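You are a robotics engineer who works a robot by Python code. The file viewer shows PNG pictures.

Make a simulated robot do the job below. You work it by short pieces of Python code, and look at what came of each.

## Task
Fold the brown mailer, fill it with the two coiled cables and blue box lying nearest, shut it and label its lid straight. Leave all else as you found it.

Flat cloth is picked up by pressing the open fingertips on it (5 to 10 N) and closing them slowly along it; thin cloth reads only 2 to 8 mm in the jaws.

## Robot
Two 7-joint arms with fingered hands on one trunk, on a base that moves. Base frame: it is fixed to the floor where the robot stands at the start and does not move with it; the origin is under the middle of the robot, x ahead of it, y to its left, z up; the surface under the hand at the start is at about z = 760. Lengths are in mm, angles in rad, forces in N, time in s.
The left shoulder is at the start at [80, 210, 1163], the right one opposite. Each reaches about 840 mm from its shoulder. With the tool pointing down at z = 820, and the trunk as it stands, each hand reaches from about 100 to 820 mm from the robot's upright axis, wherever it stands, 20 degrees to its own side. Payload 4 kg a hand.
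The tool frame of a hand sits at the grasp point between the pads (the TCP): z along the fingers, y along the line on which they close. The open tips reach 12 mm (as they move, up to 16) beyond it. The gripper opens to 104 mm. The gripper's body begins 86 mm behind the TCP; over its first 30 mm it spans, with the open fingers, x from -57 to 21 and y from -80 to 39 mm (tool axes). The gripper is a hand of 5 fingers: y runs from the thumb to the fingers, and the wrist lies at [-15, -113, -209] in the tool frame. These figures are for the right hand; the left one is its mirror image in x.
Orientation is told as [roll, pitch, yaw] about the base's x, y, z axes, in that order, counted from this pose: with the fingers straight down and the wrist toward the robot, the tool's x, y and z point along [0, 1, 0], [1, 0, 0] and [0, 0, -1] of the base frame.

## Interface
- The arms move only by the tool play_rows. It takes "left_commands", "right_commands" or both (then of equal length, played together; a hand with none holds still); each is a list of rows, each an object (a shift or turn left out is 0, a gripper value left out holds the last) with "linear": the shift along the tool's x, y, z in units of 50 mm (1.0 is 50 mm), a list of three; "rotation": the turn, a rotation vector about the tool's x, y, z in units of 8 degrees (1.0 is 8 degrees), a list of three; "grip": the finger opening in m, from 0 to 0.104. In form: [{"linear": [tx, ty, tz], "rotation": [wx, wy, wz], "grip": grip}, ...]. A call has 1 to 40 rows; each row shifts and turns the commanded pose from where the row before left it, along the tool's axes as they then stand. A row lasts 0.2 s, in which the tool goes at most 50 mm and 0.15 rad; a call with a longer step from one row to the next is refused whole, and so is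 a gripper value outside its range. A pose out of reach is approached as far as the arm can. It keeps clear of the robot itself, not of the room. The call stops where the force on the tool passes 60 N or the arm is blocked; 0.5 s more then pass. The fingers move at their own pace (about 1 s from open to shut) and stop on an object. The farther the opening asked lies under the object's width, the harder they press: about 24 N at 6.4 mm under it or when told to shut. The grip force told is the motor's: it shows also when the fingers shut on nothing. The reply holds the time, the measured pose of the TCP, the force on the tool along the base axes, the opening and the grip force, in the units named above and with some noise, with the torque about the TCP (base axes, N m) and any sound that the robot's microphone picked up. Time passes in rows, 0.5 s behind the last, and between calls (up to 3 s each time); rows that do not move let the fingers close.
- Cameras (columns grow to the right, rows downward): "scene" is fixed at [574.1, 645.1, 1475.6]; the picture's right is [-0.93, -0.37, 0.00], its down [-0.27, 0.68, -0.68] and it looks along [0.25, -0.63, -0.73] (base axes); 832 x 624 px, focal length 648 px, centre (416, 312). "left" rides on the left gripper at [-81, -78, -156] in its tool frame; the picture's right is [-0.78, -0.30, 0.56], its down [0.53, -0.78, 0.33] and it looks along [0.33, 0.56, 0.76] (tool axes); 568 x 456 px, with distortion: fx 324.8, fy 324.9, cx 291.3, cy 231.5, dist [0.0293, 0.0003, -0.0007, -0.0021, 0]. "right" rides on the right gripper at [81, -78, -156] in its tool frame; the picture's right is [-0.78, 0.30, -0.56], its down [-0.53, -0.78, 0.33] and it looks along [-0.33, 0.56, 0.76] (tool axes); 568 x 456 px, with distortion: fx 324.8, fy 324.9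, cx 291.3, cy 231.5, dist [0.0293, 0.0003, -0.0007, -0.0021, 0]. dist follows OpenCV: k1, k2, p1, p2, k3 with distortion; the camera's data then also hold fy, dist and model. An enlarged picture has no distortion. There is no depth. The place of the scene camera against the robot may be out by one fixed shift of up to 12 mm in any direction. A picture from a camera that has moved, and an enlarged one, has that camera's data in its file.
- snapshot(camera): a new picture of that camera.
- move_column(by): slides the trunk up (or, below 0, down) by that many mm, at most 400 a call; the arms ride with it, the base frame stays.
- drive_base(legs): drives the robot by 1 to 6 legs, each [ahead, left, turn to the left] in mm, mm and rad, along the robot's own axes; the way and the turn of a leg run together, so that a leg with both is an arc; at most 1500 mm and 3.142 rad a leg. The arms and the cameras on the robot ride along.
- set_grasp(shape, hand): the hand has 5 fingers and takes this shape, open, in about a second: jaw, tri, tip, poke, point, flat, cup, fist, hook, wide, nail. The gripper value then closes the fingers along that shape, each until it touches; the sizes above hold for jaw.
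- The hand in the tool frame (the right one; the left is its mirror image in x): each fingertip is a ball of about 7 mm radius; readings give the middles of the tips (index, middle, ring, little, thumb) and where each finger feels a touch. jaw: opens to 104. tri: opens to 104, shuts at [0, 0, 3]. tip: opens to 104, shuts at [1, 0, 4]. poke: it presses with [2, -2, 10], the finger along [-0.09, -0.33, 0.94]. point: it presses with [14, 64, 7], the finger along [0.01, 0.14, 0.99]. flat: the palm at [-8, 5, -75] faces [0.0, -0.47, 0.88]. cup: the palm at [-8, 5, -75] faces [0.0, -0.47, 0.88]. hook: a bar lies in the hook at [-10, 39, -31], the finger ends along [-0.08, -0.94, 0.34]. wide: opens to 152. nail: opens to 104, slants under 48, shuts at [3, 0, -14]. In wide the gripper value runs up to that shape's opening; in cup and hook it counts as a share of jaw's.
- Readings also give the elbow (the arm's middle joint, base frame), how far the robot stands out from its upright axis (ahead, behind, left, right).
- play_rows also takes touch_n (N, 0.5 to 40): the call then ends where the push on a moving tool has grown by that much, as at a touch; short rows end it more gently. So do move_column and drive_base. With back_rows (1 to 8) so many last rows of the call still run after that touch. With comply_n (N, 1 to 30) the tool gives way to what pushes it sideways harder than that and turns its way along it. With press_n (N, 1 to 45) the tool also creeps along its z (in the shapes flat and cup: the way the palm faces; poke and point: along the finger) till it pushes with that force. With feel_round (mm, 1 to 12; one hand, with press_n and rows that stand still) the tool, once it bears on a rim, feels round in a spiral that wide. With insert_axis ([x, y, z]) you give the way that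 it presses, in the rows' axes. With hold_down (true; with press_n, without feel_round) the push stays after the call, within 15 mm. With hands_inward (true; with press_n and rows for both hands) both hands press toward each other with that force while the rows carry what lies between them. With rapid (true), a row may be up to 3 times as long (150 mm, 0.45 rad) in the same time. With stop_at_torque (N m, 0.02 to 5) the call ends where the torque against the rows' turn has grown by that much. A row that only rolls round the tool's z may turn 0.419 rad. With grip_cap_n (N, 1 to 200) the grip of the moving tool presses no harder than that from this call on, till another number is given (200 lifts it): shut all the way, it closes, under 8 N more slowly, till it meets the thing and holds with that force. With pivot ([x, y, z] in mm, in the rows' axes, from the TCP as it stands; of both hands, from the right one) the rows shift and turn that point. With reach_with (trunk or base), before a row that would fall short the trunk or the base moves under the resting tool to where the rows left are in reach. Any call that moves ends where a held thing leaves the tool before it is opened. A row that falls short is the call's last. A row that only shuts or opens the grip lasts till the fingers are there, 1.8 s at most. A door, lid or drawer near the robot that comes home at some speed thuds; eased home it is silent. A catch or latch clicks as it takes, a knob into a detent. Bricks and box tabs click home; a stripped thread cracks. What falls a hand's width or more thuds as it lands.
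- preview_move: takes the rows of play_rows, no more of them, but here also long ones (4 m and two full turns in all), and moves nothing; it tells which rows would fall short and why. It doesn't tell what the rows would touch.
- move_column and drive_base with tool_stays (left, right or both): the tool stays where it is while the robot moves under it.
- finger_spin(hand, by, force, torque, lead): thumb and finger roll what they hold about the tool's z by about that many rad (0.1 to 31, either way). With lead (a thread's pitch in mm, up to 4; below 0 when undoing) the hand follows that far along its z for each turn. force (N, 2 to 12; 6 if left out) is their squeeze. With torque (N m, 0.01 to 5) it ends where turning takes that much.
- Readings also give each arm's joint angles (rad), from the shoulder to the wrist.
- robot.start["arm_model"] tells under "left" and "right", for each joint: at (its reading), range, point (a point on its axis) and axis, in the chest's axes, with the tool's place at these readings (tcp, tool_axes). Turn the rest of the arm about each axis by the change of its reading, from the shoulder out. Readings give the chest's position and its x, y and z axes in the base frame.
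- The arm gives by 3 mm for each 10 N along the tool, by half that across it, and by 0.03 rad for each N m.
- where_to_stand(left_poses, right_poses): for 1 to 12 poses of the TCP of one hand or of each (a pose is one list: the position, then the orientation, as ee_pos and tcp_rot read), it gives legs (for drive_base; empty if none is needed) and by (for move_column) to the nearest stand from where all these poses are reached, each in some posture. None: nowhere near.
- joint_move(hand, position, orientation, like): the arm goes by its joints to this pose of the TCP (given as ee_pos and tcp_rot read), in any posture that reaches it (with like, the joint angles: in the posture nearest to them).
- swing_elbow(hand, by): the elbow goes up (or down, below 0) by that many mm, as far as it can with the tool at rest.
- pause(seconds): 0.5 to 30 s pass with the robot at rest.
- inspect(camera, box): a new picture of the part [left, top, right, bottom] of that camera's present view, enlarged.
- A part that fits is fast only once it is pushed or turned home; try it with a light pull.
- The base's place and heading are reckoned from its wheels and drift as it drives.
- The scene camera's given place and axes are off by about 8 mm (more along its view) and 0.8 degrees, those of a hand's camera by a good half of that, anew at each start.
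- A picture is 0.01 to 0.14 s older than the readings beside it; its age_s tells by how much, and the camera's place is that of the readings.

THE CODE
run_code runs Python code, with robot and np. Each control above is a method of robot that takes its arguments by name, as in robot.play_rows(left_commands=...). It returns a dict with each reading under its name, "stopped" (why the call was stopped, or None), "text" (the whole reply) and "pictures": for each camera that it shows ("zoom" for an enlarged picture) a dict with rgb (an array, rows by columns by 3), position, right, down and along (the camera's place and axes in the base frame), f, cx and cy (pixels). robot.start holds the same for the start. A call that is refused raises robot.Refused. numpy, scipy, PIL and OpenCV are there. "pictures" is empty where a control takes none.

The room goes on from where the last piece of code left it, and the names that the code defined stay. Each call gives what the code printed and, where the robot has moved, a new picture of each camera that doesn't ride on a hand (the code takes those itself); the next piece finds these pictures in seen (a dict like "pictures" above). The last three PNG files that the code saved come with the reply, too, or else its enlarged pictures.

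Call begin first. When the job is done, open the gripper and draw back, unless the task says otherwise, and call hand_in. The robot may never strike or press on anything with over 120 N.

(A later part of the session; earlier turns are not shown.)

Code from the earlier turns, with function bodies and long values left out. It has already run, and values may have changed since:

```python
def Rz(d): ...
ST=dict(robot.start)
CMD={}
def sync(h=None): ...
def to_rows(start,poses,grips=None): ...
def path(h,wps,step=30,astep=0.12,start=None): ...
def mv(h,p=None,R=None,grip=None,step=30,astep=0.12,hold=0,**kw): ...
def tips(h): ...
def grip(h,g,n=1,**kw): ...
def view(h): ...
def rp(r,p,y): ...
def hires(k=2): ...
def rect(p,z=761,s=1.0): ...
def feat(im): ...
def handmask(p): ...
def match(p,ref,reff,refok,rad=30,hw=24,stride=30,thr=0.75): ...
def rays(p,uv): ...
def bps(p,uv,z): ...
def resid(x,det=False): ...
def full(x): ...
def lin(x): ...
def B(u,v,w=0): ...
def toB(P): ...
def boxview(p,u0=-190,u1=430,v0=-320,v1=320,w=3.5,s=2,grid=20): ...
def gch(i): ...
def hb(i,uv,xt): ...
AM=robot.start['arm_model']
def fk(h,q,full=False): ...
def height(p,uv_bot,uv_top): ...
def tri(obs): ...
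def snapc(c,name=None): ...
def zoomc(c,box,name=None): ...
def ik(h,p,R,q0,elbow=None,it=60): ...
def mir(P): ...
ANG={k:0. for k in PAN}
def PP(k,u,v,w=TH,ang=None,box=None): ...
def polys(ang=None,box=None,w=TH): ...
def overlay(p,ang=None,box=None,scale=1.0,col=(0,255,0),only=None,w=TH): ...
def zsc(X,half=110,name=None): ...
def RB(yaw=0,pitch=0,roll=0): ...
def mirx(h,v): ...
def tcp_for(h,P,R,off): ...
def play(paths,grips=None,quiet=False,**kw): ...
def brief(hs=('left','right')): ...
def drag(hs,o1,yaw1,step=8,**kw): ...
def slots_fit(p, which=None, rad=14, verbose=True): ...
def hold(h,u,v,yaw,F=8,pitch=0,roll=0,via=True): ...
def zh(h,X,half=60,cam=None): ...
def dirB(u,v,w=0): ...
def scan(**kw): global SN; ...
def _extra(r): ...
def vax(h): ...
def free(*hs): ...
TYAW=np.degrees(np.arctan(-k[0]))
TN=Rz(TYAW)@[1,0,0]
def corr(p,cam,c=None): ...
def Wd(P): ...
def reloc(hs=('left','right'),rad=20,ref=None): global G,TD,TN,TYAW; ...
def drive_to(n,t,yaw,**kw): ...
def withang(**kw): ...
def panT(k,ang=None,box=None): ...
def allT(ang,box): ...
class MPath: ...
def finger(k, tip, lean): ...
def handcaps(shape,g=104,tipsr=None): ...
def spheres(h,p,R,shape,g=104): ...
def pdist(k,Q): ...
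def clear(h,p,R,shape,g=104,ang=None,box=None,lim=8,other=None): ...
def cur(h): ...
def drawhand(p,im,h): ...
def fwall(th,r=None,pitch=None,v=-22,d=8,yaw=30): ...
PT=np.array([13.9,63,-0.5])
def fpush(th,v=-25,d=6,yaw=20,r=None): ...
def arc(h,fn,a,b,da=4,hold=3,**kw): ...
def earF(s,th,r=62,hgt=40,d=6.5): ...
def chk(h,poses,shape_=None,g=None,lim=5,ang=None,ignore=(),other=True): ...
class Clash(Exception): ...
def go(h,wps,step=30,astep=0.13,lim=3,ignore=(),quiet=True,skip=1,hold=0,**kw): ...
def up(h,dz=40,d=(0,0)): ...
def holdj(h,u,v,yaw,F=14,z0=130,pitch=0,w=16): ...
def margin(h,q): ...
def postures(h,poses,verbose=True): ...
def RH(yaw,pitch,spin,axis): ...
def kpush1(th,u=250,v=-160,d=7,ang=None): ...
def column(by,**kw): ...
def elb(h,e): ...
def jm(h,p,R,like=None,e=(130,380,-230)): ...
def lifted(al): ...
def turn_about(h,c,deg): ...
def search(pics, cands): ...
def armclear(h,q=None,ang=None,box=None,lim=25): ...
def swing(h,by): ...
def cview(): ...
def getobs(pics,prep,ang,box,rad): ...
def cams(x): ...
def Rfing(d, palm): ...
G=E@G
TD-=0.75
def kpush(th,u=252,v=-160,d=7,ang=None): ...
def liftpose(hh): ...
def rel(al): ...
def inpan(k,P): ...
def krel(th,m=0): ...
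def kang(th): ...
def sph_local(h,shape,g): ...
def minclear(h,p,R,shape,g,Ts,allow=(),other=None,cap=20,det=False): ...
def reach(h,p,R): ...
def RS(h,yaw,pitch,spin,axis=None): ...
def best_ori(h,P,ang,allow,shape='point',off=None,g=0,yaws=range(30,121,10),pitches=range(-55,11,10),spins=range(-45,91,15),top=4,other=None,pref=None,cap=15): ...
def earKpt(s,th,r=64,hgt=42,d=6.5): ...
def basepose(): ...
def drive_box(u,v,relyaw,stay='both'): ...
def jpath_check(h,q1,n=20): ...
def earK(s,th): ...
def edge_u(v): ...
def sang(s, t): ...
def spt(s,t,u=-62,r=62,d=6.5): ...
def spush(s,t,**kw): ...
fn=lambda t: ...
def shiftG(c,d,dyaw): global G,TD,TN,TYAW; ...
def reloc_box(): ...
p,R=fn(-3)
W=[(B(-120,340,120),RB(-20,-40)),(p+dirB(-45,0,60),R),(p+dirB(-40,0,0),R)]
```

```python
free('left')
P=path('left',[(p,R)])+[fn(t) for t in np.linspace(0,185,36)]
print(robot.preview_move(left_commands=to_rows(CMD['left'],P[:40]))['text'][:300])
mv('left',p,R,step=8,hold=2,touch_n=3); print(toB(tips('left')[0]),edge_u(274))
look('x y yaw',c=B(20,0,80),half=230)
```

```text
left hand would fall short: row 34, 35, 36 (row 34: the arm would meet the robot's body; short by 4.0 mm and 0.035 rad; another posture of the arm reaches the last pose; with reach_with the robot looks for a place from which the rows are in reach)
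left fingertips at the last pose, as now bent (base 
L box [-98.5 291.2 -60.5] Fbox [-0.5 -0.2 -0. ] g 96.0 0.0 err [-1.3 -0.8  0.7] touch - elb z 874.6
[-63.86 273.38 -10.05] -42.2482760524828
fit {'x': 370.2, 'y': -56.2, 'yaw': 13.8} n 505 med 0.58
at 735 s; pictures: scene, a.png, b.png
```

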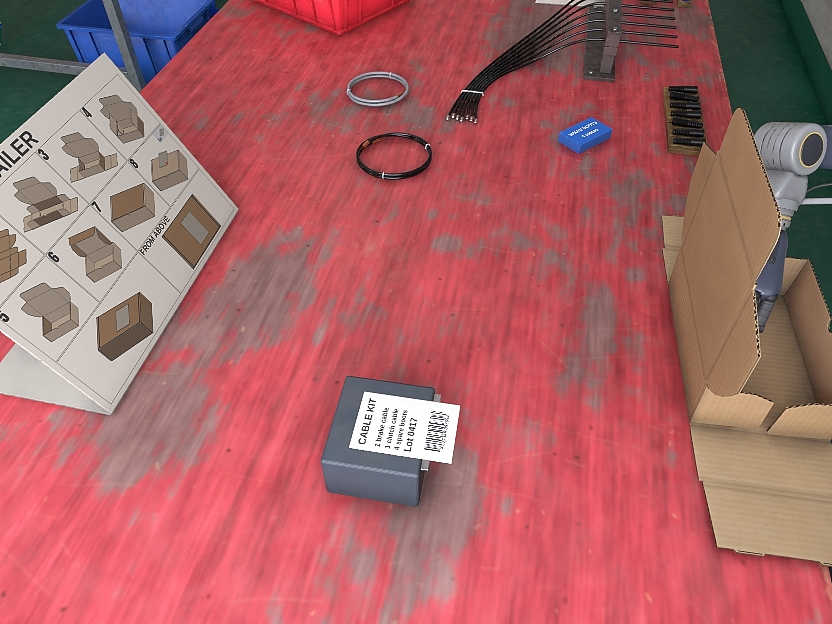

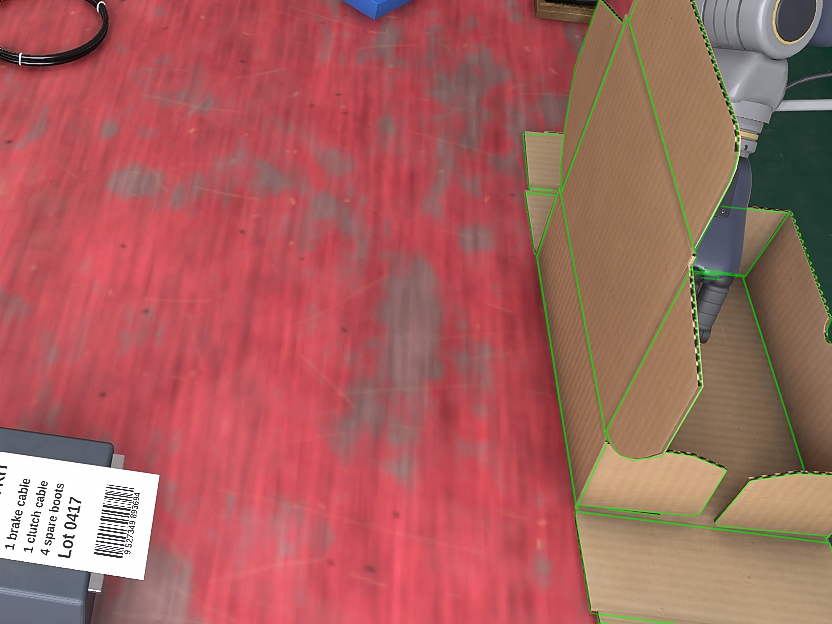

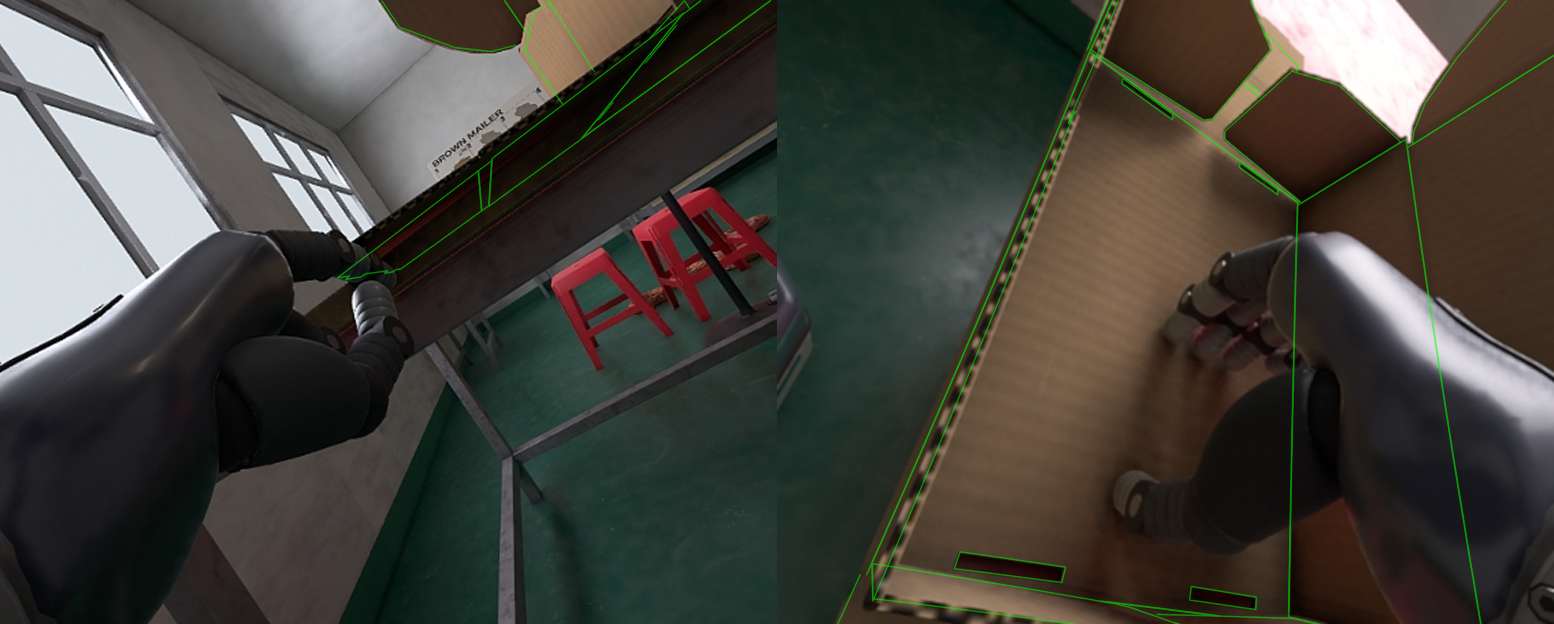

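```python
import inspect as _i
look('x y yaw Sl Il')
brief()
fn=lambda t: spush(1,t)
for t in [-3,20,55,90,118,140,160,185]:
    p,R=fn(t); P,a,k=spt(1,t)
    print(t,toB(P).round(0),toB(p).round(0),clear('left',p,R,'point',ang=a,lim=4,other=cur('right')))
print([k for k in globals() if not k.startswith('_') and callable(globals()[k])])
```

```text
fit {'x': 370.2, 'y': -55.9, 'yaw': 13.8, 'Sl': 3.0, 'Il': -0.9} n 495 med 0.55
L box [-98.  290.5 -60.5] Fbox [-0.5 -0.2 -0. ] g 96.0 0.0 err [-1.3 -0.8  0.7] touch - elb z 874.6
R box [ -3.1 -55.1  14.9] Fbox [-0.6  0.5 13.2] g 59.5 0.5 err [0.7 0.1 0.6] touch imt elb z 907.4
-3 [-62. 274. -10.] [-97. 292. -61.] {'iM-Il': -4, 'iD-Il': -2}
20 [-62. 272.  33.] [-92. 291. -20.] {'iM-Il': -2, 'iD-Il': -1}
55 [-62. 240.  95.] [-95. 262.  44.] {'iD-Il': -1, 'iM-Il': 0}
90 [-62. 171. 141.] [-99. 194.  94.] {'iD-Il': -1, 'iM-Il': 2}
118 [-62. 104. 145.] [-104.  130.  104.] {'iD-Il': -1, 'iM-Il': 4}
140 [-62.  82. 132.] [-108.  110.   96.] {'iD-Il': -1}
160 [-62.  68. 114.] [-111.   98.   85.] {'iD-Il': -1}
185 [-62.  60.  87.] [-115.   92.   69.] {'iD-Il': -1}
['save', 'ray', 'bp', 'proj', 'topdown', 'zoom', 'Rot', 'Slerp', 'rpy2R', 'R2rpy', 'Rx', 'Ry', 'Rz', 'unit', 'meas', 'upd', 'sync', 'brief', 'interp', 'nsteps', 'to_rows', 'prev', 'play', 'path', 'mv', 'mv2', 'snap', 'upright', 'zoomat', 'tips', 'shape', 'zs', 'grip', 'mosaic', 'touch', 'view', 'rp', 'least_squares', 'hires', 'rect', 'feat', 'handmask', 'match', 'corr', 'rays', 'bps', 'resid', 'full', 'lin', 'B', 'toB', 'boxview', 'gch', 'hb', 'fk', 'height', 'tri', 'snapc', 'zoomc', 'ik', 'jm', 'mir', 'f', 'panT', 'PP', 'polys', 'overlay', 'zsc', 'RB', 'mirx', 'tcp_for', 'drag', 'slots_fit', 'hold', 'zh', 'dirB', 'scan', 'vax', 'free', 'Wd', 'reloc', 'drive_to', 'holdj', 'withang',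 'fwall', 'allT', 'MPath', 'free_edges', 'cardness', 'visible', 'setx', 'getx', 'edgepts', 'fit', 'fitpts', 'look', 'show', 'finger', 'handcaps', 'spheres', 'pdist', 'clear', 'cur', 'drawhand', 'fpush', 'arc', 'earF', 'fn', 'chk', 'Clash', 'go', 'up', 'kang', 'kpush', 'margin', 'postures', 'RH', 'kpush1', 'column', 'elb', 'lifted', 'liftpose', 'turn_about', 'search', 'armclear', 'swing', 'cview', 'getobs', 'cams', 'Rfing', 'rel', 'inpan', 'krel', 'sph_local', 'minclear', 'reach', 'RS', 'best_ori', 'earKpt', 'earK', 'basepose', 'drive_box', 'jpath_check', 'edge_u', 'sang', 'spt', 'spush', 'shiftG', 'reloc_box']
at 735 s; pictures: a.png, b.png
```

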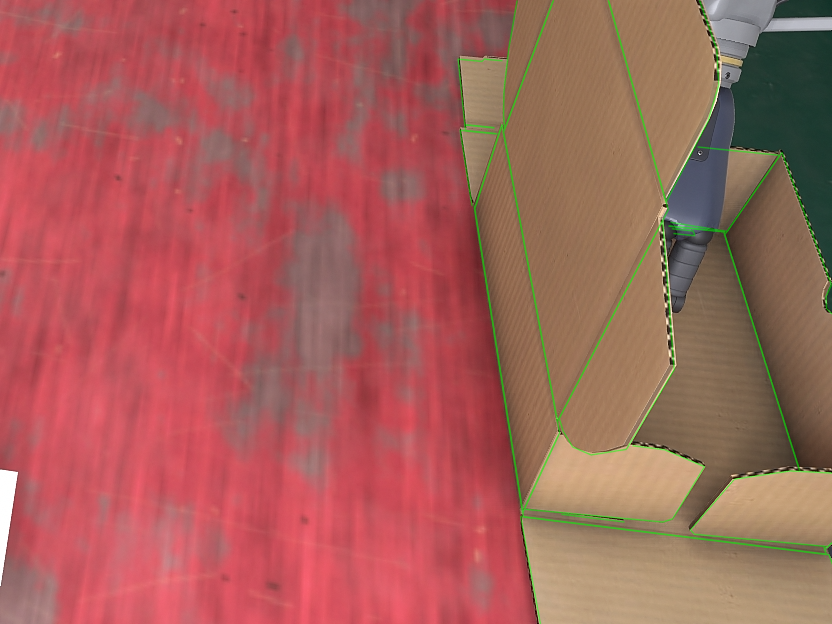

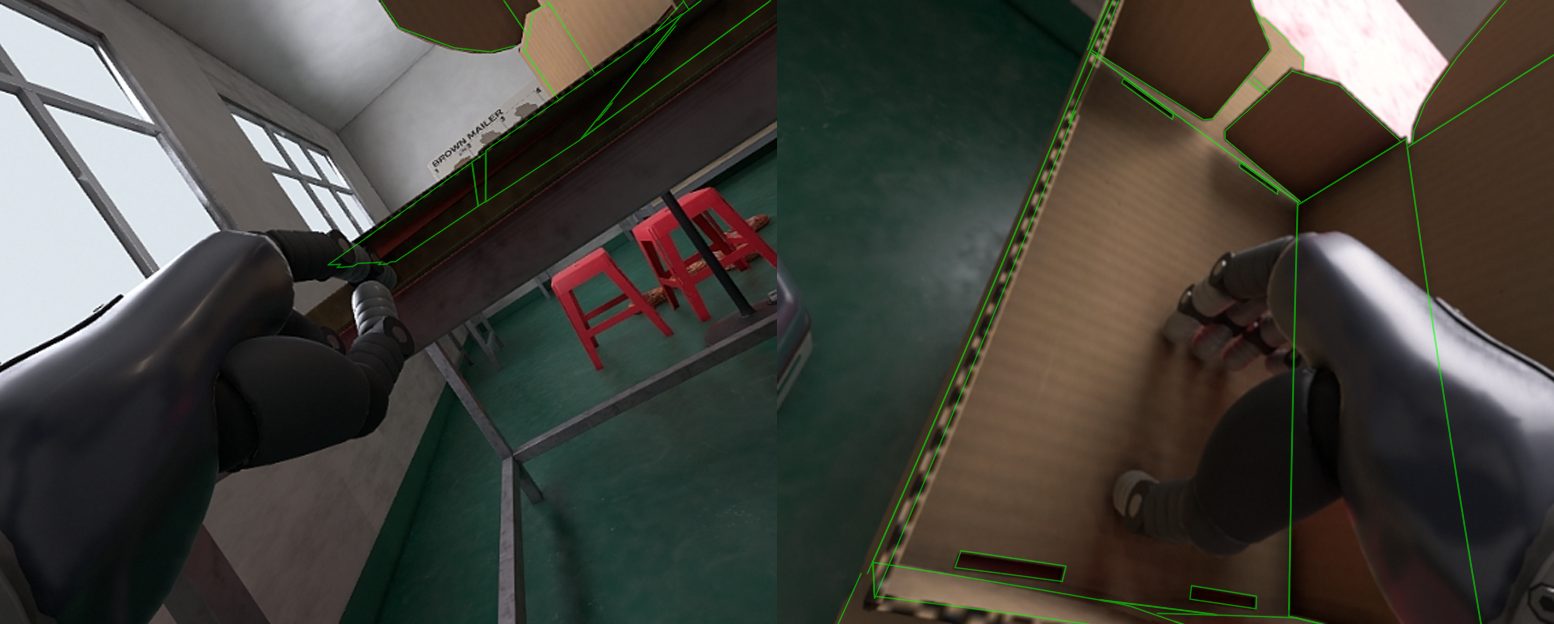

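```python
arc('left',fn,-3,20,da=3)
arc('left',fn,20,55,da=4)
a=sang(1,55); ANG.update(a)
look('Sl Pl Il',c=B(0,170,50),half=220)
```

```text
L box [-93.3 289.7 -20.2] Fbox [ 0.   0.1 -0.6] g 96.0 0.1 err [-0.9 -1.5  0.2] touch i elb z 875.3
L box [-96.9 262.4  43.1] Fbox [-0.   0.6 -0.5] g 96.0 0.1 err [-1.5 -0.1 -1.3] touch i elb z 897.8
fit {'Sl': 38.2, 'Pl': -16.8, 'Il': 33.2} n 681 med 1.0
at 740 s; pictures: scene, a.png, b.png
```

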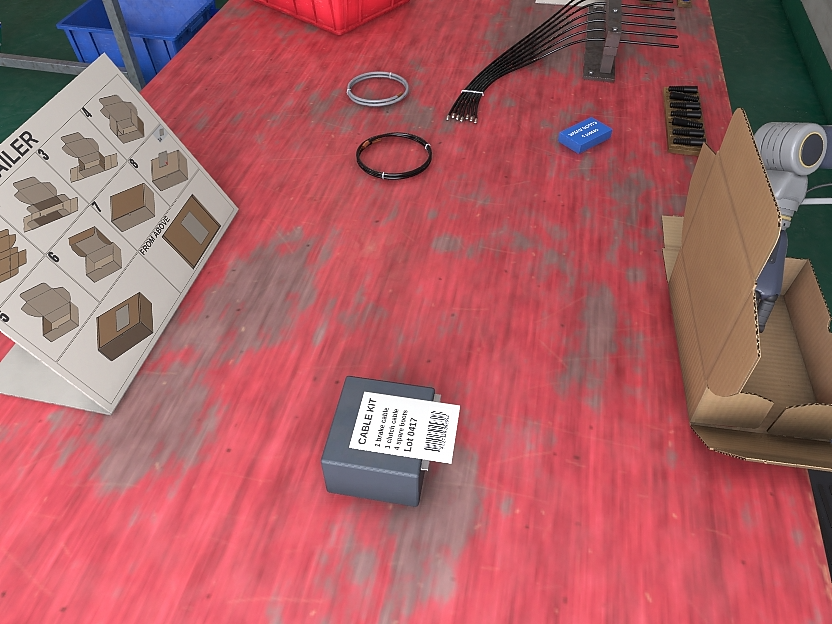

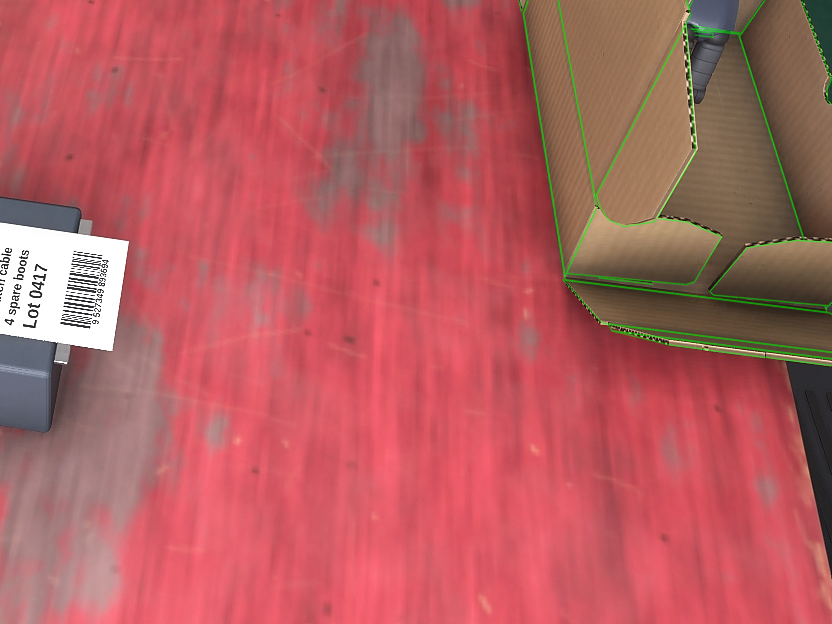

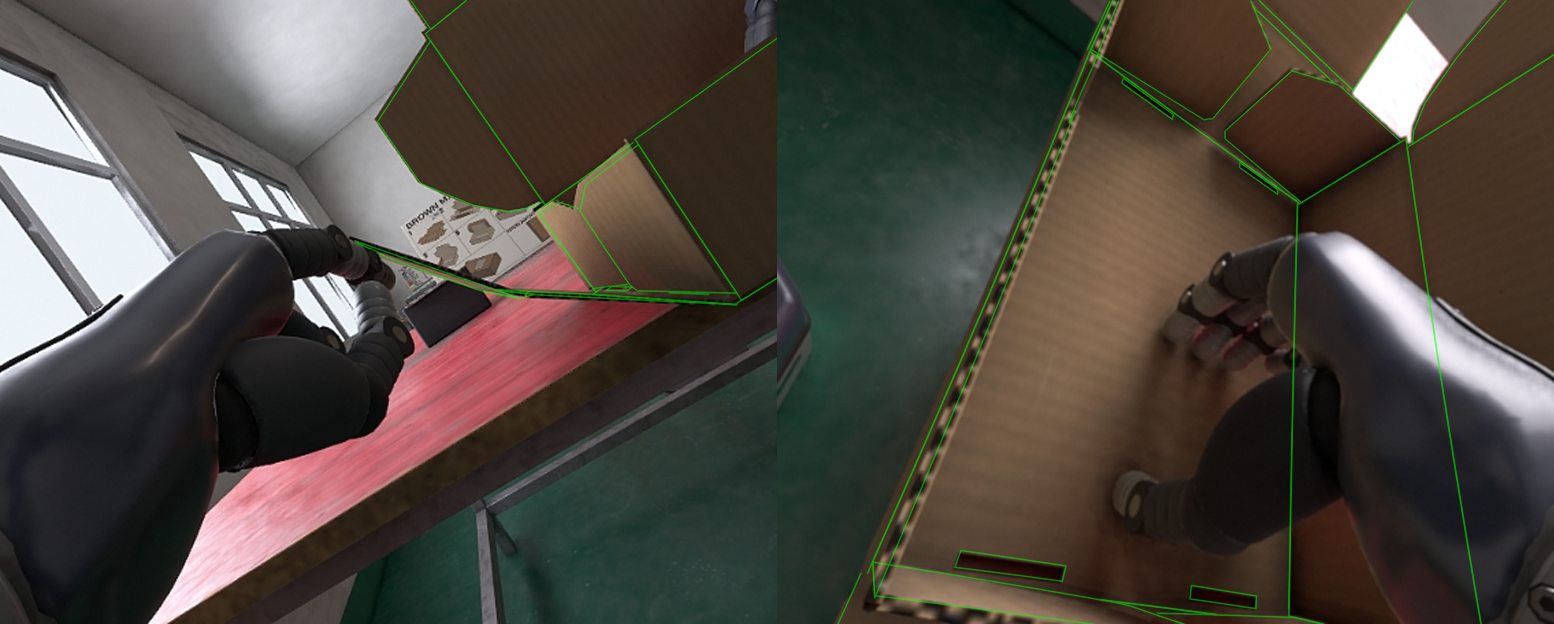

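```python
arc('left',fn,55,90,da=3)
arc('left',fn,90,118,da=3)
a=sang(1,118); ANG.update(a)
look('Sl Il',c=B(0,120,80),half=220)
print(ST['left_joint angles'],ST['left_elbow'])
```

```text
L box [-101.8  193.9   91.8] Fbox [-0.   0.9 -0. ] g 96.0 0.0 err [-2.5 -1.1 -1.9] touch i elb z 940.8
L box [-105.9  129.8  104.2] Fbox [-0.2  2.   0.1] g 0.0 0.0 err [-1.7 -0.5  0.6] touch i elb z 1009.8
fit {'Sl': 90.6, 'Il': 15.4} n 582 med 1.0
[1.321, -1.03, -0.476, 2.258, 1.019, -1.208, -1.775] [-78.7, -213.9, 1009.8]
at 745 s; pictures: scene, a.png, b.png
```

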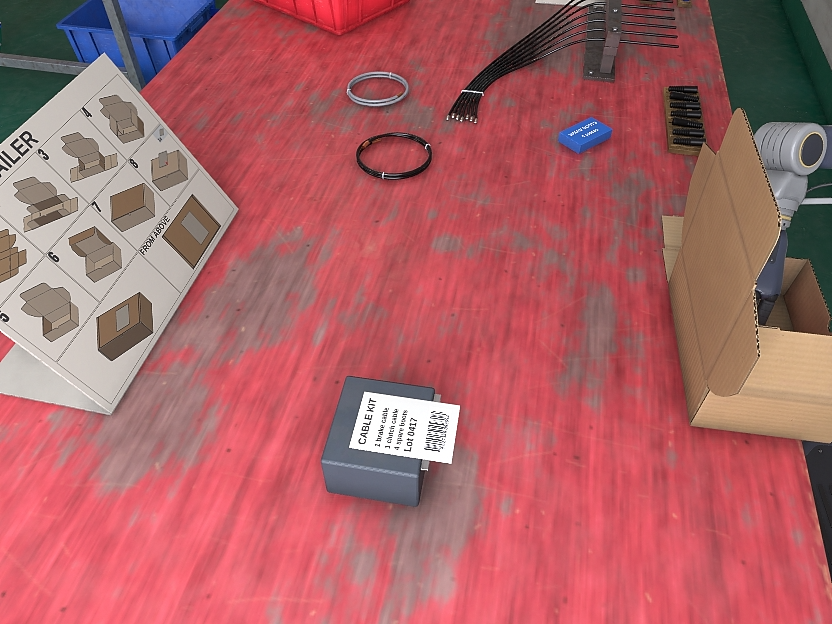

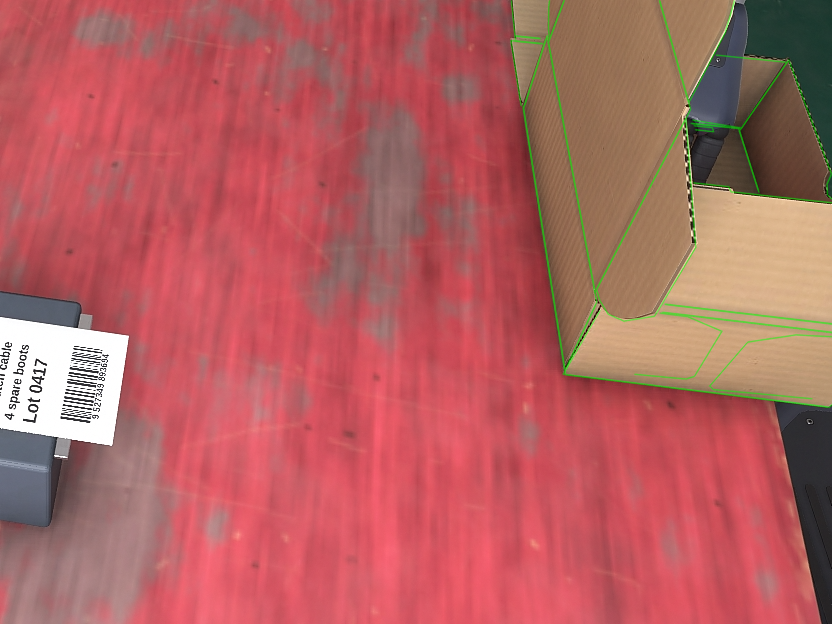

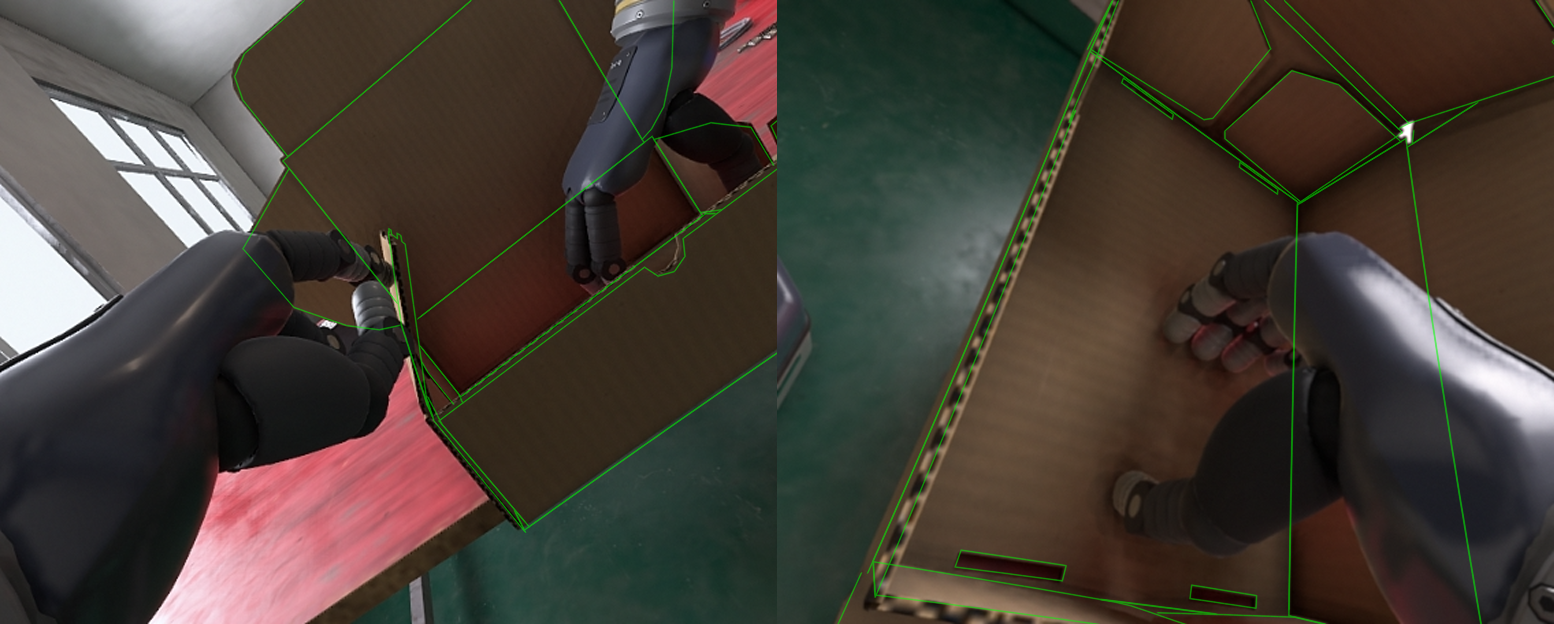

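```python
print({k:v for k,v in ST.items() if 'chest' in k or 'base' in k or 'elbow' in k or 'stands' in k})
print(basepose())
print(toB(ST['left_elbow']),toB(ST['right_elbow']))
P=[fn(t) for t in np.arange(122,186,4)]
print(robot.preview_move(left_commands=to_rows(CMD['left'],P))['text'])
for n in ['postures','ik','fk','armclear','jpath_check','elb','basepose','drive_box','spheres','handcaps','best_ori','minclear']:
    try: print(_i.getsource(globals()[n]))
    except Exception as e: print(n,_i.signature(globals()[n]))
```

```text
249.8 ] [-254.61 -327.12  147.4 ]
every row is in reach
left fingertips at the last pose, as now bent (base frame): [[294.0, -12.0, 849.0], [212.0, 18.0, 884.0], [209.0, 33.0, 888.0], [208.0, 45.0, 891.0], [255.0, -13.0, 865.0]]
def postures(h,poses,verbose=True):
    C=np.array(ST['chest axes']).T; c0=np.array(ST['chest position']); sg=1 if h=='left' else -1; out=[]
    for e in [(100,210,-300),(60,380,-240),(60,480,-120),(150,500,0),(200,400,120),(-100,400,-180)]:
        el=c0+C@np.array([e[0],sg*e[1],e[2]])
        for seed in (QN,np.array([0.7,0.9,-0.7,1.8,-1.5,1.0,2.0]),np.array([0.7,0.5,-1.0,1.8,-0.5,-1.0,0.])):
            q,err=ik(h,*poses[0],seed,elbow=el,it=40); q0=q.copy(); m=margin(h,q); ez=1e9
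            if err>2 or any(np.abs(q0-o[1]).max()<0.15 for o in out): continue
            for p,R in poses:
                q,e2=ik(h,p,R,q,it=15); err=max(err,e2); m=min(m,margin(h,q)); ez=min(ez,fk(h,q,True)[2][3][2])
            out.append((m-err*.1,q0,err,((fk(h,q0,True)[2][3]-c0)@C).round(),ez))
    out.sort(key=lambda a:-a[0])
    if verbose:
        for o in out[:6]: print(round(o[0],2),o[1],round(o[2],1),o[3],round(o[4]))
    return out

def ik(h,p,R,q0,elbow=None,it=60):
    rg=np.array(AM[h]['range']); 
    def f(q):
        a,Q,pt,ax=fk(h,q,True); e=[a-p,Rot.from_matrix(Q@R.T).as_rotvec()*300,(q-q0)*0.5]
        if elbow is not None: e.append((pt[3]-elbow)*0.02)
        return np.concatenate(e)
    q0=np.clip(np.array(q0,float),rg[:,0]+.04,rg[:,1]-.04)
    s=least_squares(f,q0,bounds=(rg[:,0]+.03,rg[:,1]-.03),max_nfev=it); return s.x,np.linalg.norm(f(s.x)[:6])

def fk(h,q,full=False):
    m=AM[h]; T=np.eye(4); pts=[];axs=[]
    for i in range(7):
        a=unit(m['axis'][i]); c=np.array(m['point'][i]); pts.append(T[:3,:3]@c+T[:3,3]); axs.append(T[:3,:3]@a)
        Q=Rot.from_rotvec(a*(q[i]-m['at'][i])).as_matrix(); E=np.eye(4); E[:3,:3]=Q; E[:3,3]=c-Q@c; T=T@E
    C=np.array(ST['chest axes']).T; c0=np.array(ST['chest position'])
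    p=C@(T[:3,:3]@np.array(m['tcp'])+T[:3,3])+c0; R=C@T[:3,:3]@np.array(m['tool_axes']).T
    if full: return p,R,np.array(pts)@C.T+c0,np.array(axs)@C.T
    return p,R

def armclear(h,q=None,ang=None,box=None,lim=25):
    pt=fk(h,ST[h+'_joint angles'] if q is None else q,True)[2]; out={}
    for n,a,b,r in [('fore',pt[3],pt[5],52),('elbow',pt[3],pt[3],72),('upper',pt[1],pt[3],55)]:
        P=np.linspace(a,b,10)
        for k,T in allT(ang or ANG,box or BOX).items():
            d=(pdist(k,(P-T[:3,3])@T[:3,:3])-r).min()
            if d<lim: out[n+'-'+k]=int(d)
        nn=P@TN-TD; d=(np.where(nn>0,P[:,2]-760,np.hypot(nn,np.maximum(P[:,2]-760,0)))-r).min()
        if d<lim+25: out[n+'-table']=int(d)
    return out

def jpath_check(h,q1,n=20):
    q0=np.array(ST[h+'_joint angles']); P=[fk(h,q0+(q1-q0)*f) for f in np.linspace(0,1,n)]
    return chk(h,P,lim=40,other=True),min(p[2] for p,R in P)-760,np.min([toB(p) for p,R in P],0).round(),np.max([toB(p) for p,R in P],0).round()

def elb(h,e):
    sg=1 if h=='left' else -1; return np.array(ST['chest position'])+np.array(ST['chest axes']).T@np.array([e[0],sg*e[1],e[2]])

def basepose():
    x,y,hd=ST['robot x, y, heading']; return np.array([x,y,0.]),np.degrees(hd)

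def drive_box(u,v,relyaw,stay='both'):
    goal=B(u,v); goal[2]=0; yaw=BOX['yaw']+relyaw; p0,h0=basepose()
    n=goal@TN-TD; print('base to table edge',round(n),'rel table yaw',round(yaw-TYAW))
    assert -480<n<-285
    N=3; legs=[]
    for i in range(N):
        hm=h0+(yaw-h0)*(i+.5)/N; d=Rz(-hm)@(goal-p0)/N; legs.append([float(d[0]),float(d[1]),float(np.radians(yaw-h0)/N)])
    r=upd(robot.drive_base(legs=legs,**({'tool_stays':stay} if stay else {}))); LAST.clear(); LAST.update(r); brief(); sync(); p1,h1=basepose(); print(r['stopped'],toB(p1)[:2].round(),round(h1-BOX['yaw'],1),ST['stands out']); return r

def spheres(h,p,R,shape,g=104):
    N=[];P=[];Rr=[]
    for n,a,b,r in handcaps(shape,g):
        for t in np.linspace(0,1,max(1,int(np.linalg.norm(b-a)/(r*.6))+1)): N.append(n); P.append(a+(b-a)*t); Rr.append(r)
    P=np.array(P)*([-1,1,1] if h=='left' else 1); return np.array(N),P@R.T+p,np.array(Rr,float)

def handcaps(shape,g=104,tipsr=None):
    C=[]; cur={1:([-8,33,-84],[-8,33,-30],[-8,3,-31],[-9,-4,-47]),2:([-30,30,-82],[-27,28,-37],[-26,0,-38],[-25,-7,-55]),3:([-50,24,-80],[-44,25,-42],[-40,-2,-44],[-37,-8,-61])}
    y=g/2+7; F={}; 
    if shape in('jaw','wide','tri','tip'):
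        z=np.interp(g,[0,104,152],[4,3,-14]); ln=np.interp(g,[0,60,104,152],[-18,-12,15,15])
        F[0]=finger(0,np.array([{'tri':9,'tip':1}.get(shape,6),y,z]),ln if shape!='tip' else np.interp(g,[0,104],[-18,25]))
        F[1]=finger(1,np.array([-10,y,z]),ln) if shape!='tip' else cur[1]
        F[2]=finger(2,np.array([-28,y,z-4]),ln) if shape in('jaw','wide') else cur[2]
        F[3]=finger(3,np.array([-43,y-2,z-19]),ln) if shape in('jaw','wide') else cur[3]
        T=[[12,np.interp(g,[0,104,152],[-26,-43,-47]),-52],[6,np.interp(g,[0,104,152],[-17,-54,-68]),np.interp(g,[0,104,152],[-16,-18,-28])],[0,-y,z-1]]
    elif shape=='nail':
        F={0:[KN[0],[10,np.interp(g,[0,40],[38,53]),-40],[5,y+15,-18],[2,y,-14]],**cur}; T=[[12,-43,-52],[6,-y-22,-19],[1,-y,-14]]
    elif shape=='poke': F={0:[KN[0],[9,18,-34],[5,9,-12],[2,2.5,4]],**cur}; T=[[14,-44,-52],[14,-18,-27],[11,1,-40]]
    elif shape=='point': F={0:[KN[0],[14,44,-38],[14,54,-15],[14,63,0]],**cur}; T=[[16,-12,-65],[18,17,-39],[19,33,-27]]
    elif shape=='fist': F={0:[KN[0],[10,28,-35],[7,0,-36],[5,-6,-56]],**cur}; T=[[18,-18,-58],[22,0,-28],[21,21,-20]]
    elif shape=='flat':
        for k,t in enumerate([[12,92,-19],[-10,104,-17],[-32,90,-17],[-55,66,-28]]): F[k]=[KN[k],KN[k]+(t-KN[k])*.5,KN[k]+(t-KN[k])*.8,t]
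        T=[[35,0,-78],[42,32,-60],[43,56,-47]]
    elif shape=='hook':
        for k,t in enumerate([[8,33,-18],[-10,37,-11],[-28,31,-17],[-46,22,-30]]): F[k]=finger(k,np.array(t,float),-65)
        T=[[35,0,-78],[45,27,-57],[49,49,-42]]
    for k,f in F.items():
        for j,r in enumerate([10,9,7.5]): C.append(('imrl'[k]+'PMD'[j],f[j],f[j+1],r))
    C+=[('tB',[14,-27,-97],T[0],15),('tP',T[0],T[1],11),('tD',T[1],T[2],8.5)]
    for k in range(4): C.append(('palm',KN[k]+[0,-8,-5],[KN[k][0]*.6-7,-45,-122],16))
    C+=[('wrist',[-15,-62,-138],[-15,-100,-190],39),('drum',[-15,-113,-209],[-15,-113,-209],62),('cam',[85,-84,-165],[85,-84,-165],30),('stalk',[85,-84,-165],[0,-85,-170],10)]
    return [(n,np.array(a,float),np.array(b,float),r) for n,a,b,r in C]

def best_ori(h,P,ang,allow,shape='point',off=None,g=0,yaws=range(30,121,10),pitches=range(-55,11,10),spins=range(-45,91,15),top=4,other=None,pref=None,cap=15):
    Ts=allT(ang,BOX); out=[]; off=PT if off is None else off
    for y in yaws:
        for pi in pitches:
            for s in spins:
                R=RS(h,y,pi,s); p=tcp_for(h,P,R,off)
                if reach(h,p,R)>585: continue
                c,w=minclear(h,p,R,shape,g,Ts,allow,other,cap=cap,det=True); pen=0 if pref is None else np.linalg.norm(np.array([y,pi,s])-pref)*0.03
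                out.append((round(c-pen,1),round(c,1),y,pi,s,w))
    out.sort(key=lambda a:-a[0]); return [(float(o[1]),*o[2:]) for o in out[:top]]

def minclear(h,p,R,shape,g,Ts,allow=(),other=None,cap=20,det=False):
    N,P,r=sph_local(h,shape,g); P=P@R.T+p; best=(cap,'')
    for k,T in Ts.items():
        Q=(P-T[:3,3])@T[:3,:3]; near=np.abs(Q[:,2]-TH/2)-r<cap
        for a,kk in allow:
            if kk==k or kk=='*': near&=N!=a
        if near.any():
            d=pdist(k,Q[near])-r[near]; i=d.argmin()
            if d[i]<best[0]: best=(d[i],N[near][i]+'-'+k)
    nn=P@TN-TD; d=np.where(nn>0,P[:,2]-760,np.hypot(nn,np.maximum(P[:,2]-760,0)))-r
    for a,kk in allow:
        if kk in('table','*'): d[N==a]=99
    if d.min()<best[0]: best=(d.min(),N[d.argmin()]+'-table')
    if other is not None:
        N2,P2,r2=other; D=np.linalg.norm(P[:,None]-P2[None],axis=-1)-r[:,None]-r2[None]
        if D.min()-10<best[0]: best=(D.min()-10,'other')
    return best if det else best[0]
at 745 s; pictures: scene
```

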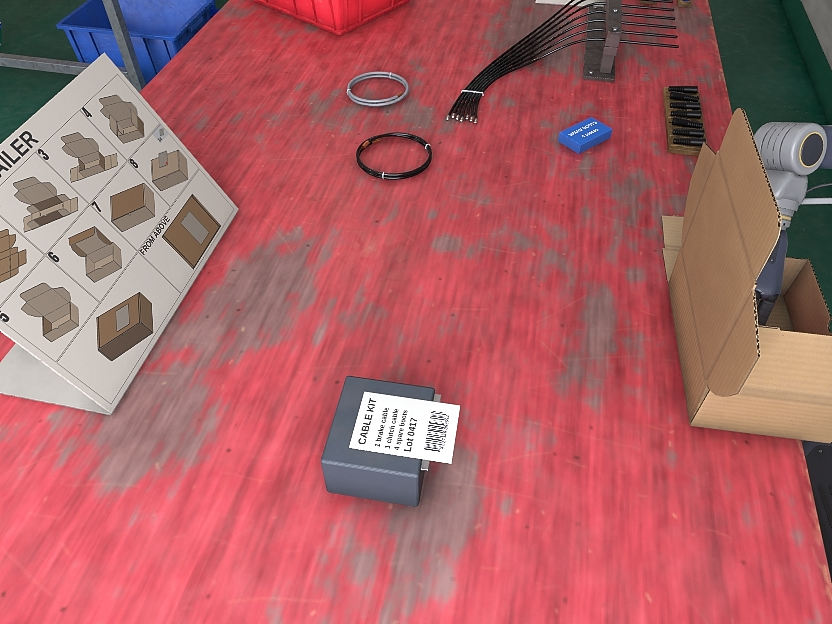

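```python
print({k:v for k,v in ST.items() if 'chest' in k or 'base' in k or 'elbow' in k or 'stands' in k})
print(basepose())
print(toB(ST['left_elbow']),toB(ST['right_elbow']), toB(fk('left',ST['left_joint angles'],True)[2][3]))
print(ST['left_joint angles'],np.array(AM['left']['range']).T)
```

```text
{'left_elbow': [-78.7, -213.9, 1009.8], 'right_elbow': [200.7, -434.2, 907.4], 'stands out': [541.0, 270.0, 294.0, 407.0], 'chest position': [-95.6, -171.2, 1147.5], 'chest axes': [[0.9617, 0.274, -0.0004], [-0.274, 0.9617, 0.0001], [0.0004, 0.0, 1.0]]}
(array([ -93.6, -172.5,    0. ]), np.float64(15.928226704636888))
[-473.58  -46.67  249.8 ] [-254.61 -327.12  147.4 ] [-475.46  -46.7   248.48]
[1.321, -1.03, -0.476, 2.258, 1.019, -1.208, -1.775] [[-1.87 -1.15 -2.57  0.03 -2.86 -2.01 -3.  ]
 [ 1.87  2.16  2.57  2.57  2.86  2.01  3.  ]]
at 745 s; pictures: none, as the robot has not moved
```

```python
arc('left',fn,118,155,da=3)
arc('left',fn,155,182,da=3)
a=sang(1,182); ANG.update(a)
look('x y yaw Sl Pl Il',c=B(0,100,60),half=200)
print(ST['left_joint angles'],ST['left_elbow'])
```

```text
L box [-112.   100.7   87.6] Fbox [-0.3  2.   1.1] g 0.0 0.0 err [-1.9  0.1  0.1] touch i elb z 1044.1
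L box [-112.6   98.    82.1] Fbox [-0.1 -0.3  2.1] g 95.8 0.1 err [ 0.8  6.3 10.8] touch i elb z 1043.0
fit {'x': 370.6, 'y': -56.2, 'yaw': 13.9, 'Sl': 88.9, 'Pl': 41.6, 'Il': 54.8} n 610 med 0.89
[1.34, -1.159, -0.688, 2.3, 0.524, -1.091, -1.642] [-77.0, -227.2, 1043.0]
at 751 s; pictures: scene, a.png, b.png
```

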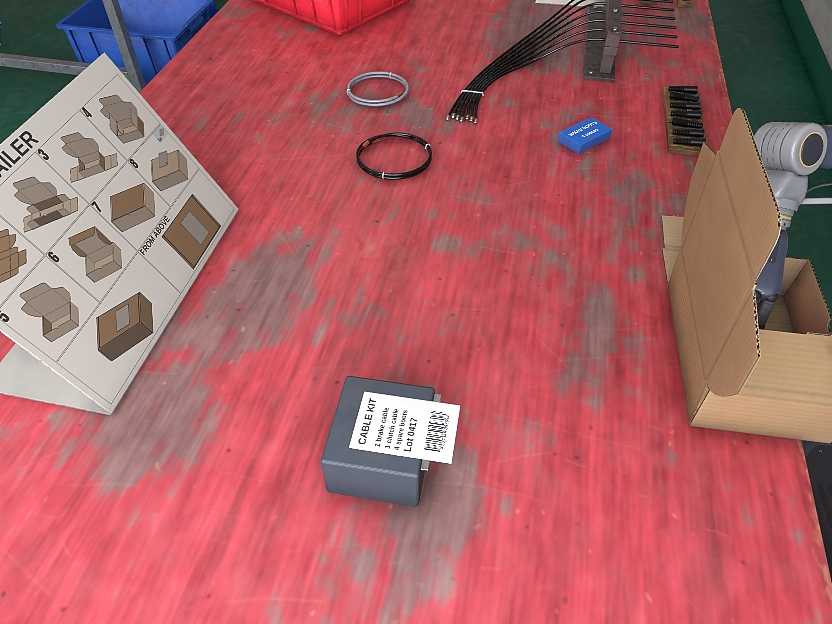

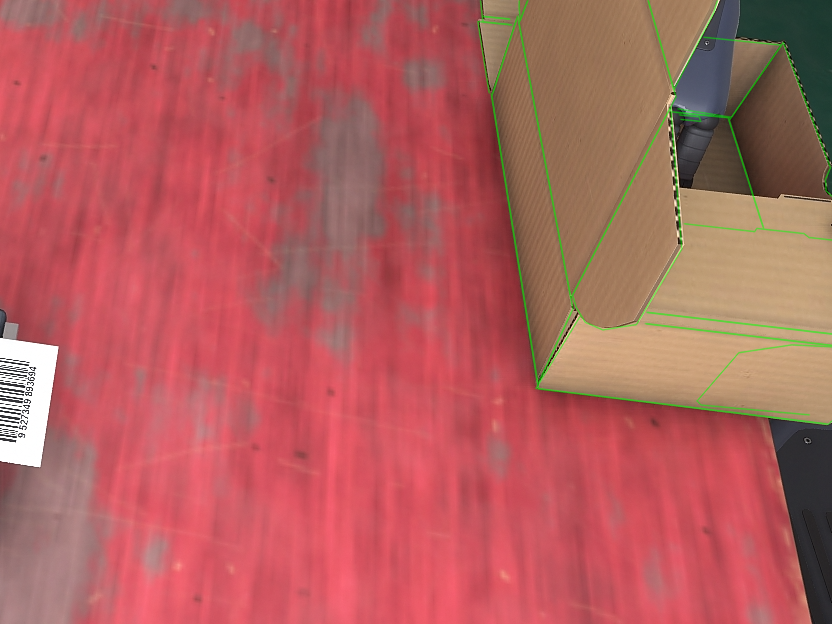

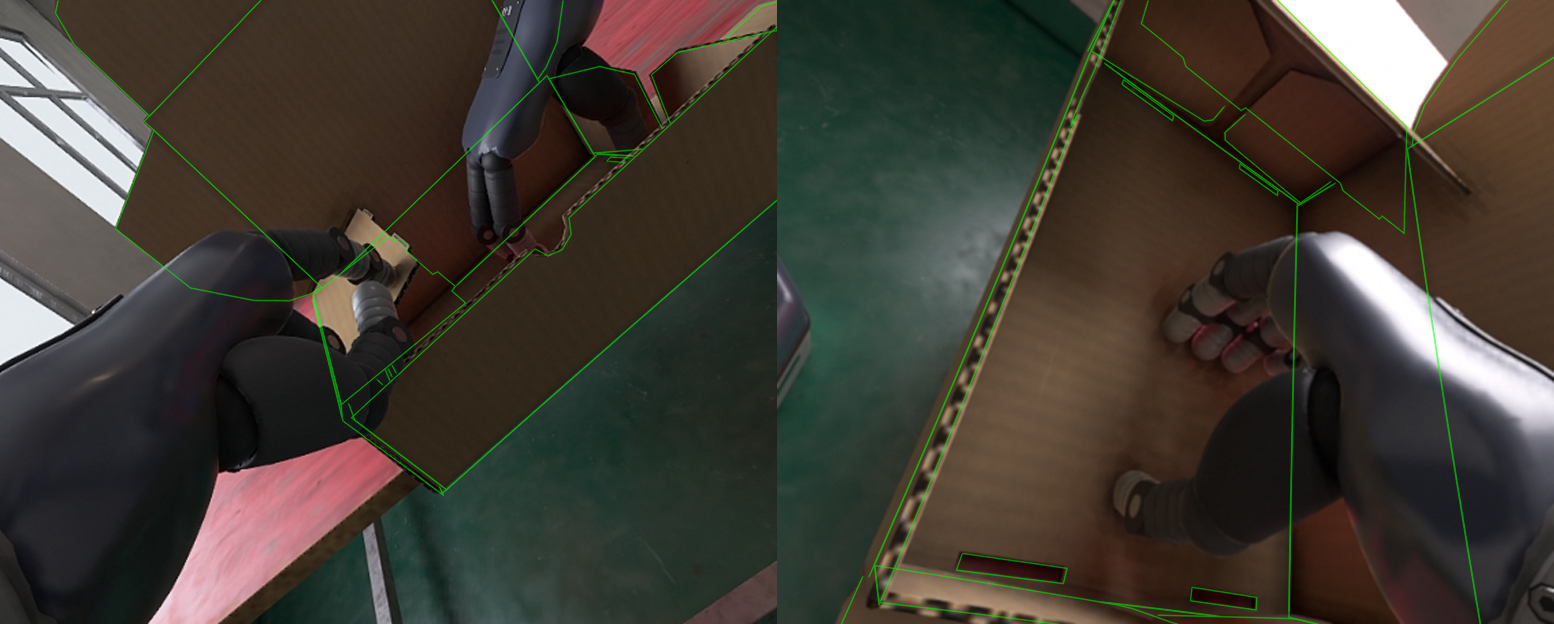

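```python
sync('left')
mv('left',*fn(155),quiet=True)
arc('left',fn,155,80,da=4)
brief(['left'])
a=sang(1,100); ANG.update(a); ANG.update(Sl=62,Pl=18,Il=18)
up('left',0,(-45,15))
look('Sl Pl Il',c=B(0,130,70),half=200,rads=(25,12,6,3))
```

```text
L box [-96.4 216.7  82.6] Fbox [-0.1  0.1  0.1] g 95.8 0.0 err [ 1.5  0.8 -1.3] touch - elb z 924.4
L box [-96.4 216.7  82.6] Fbox [-0.1  0.1  0.1] g 95.8 0.0 err [ 1.5  0.8 -1.3] touch - elb z 924.4
fit {'Sl': 67.0, 'Pl': 21.0, 'Il': 14.4} n 599 med 0.5
at 758 s; pictures: scene, a.png, b.png
```

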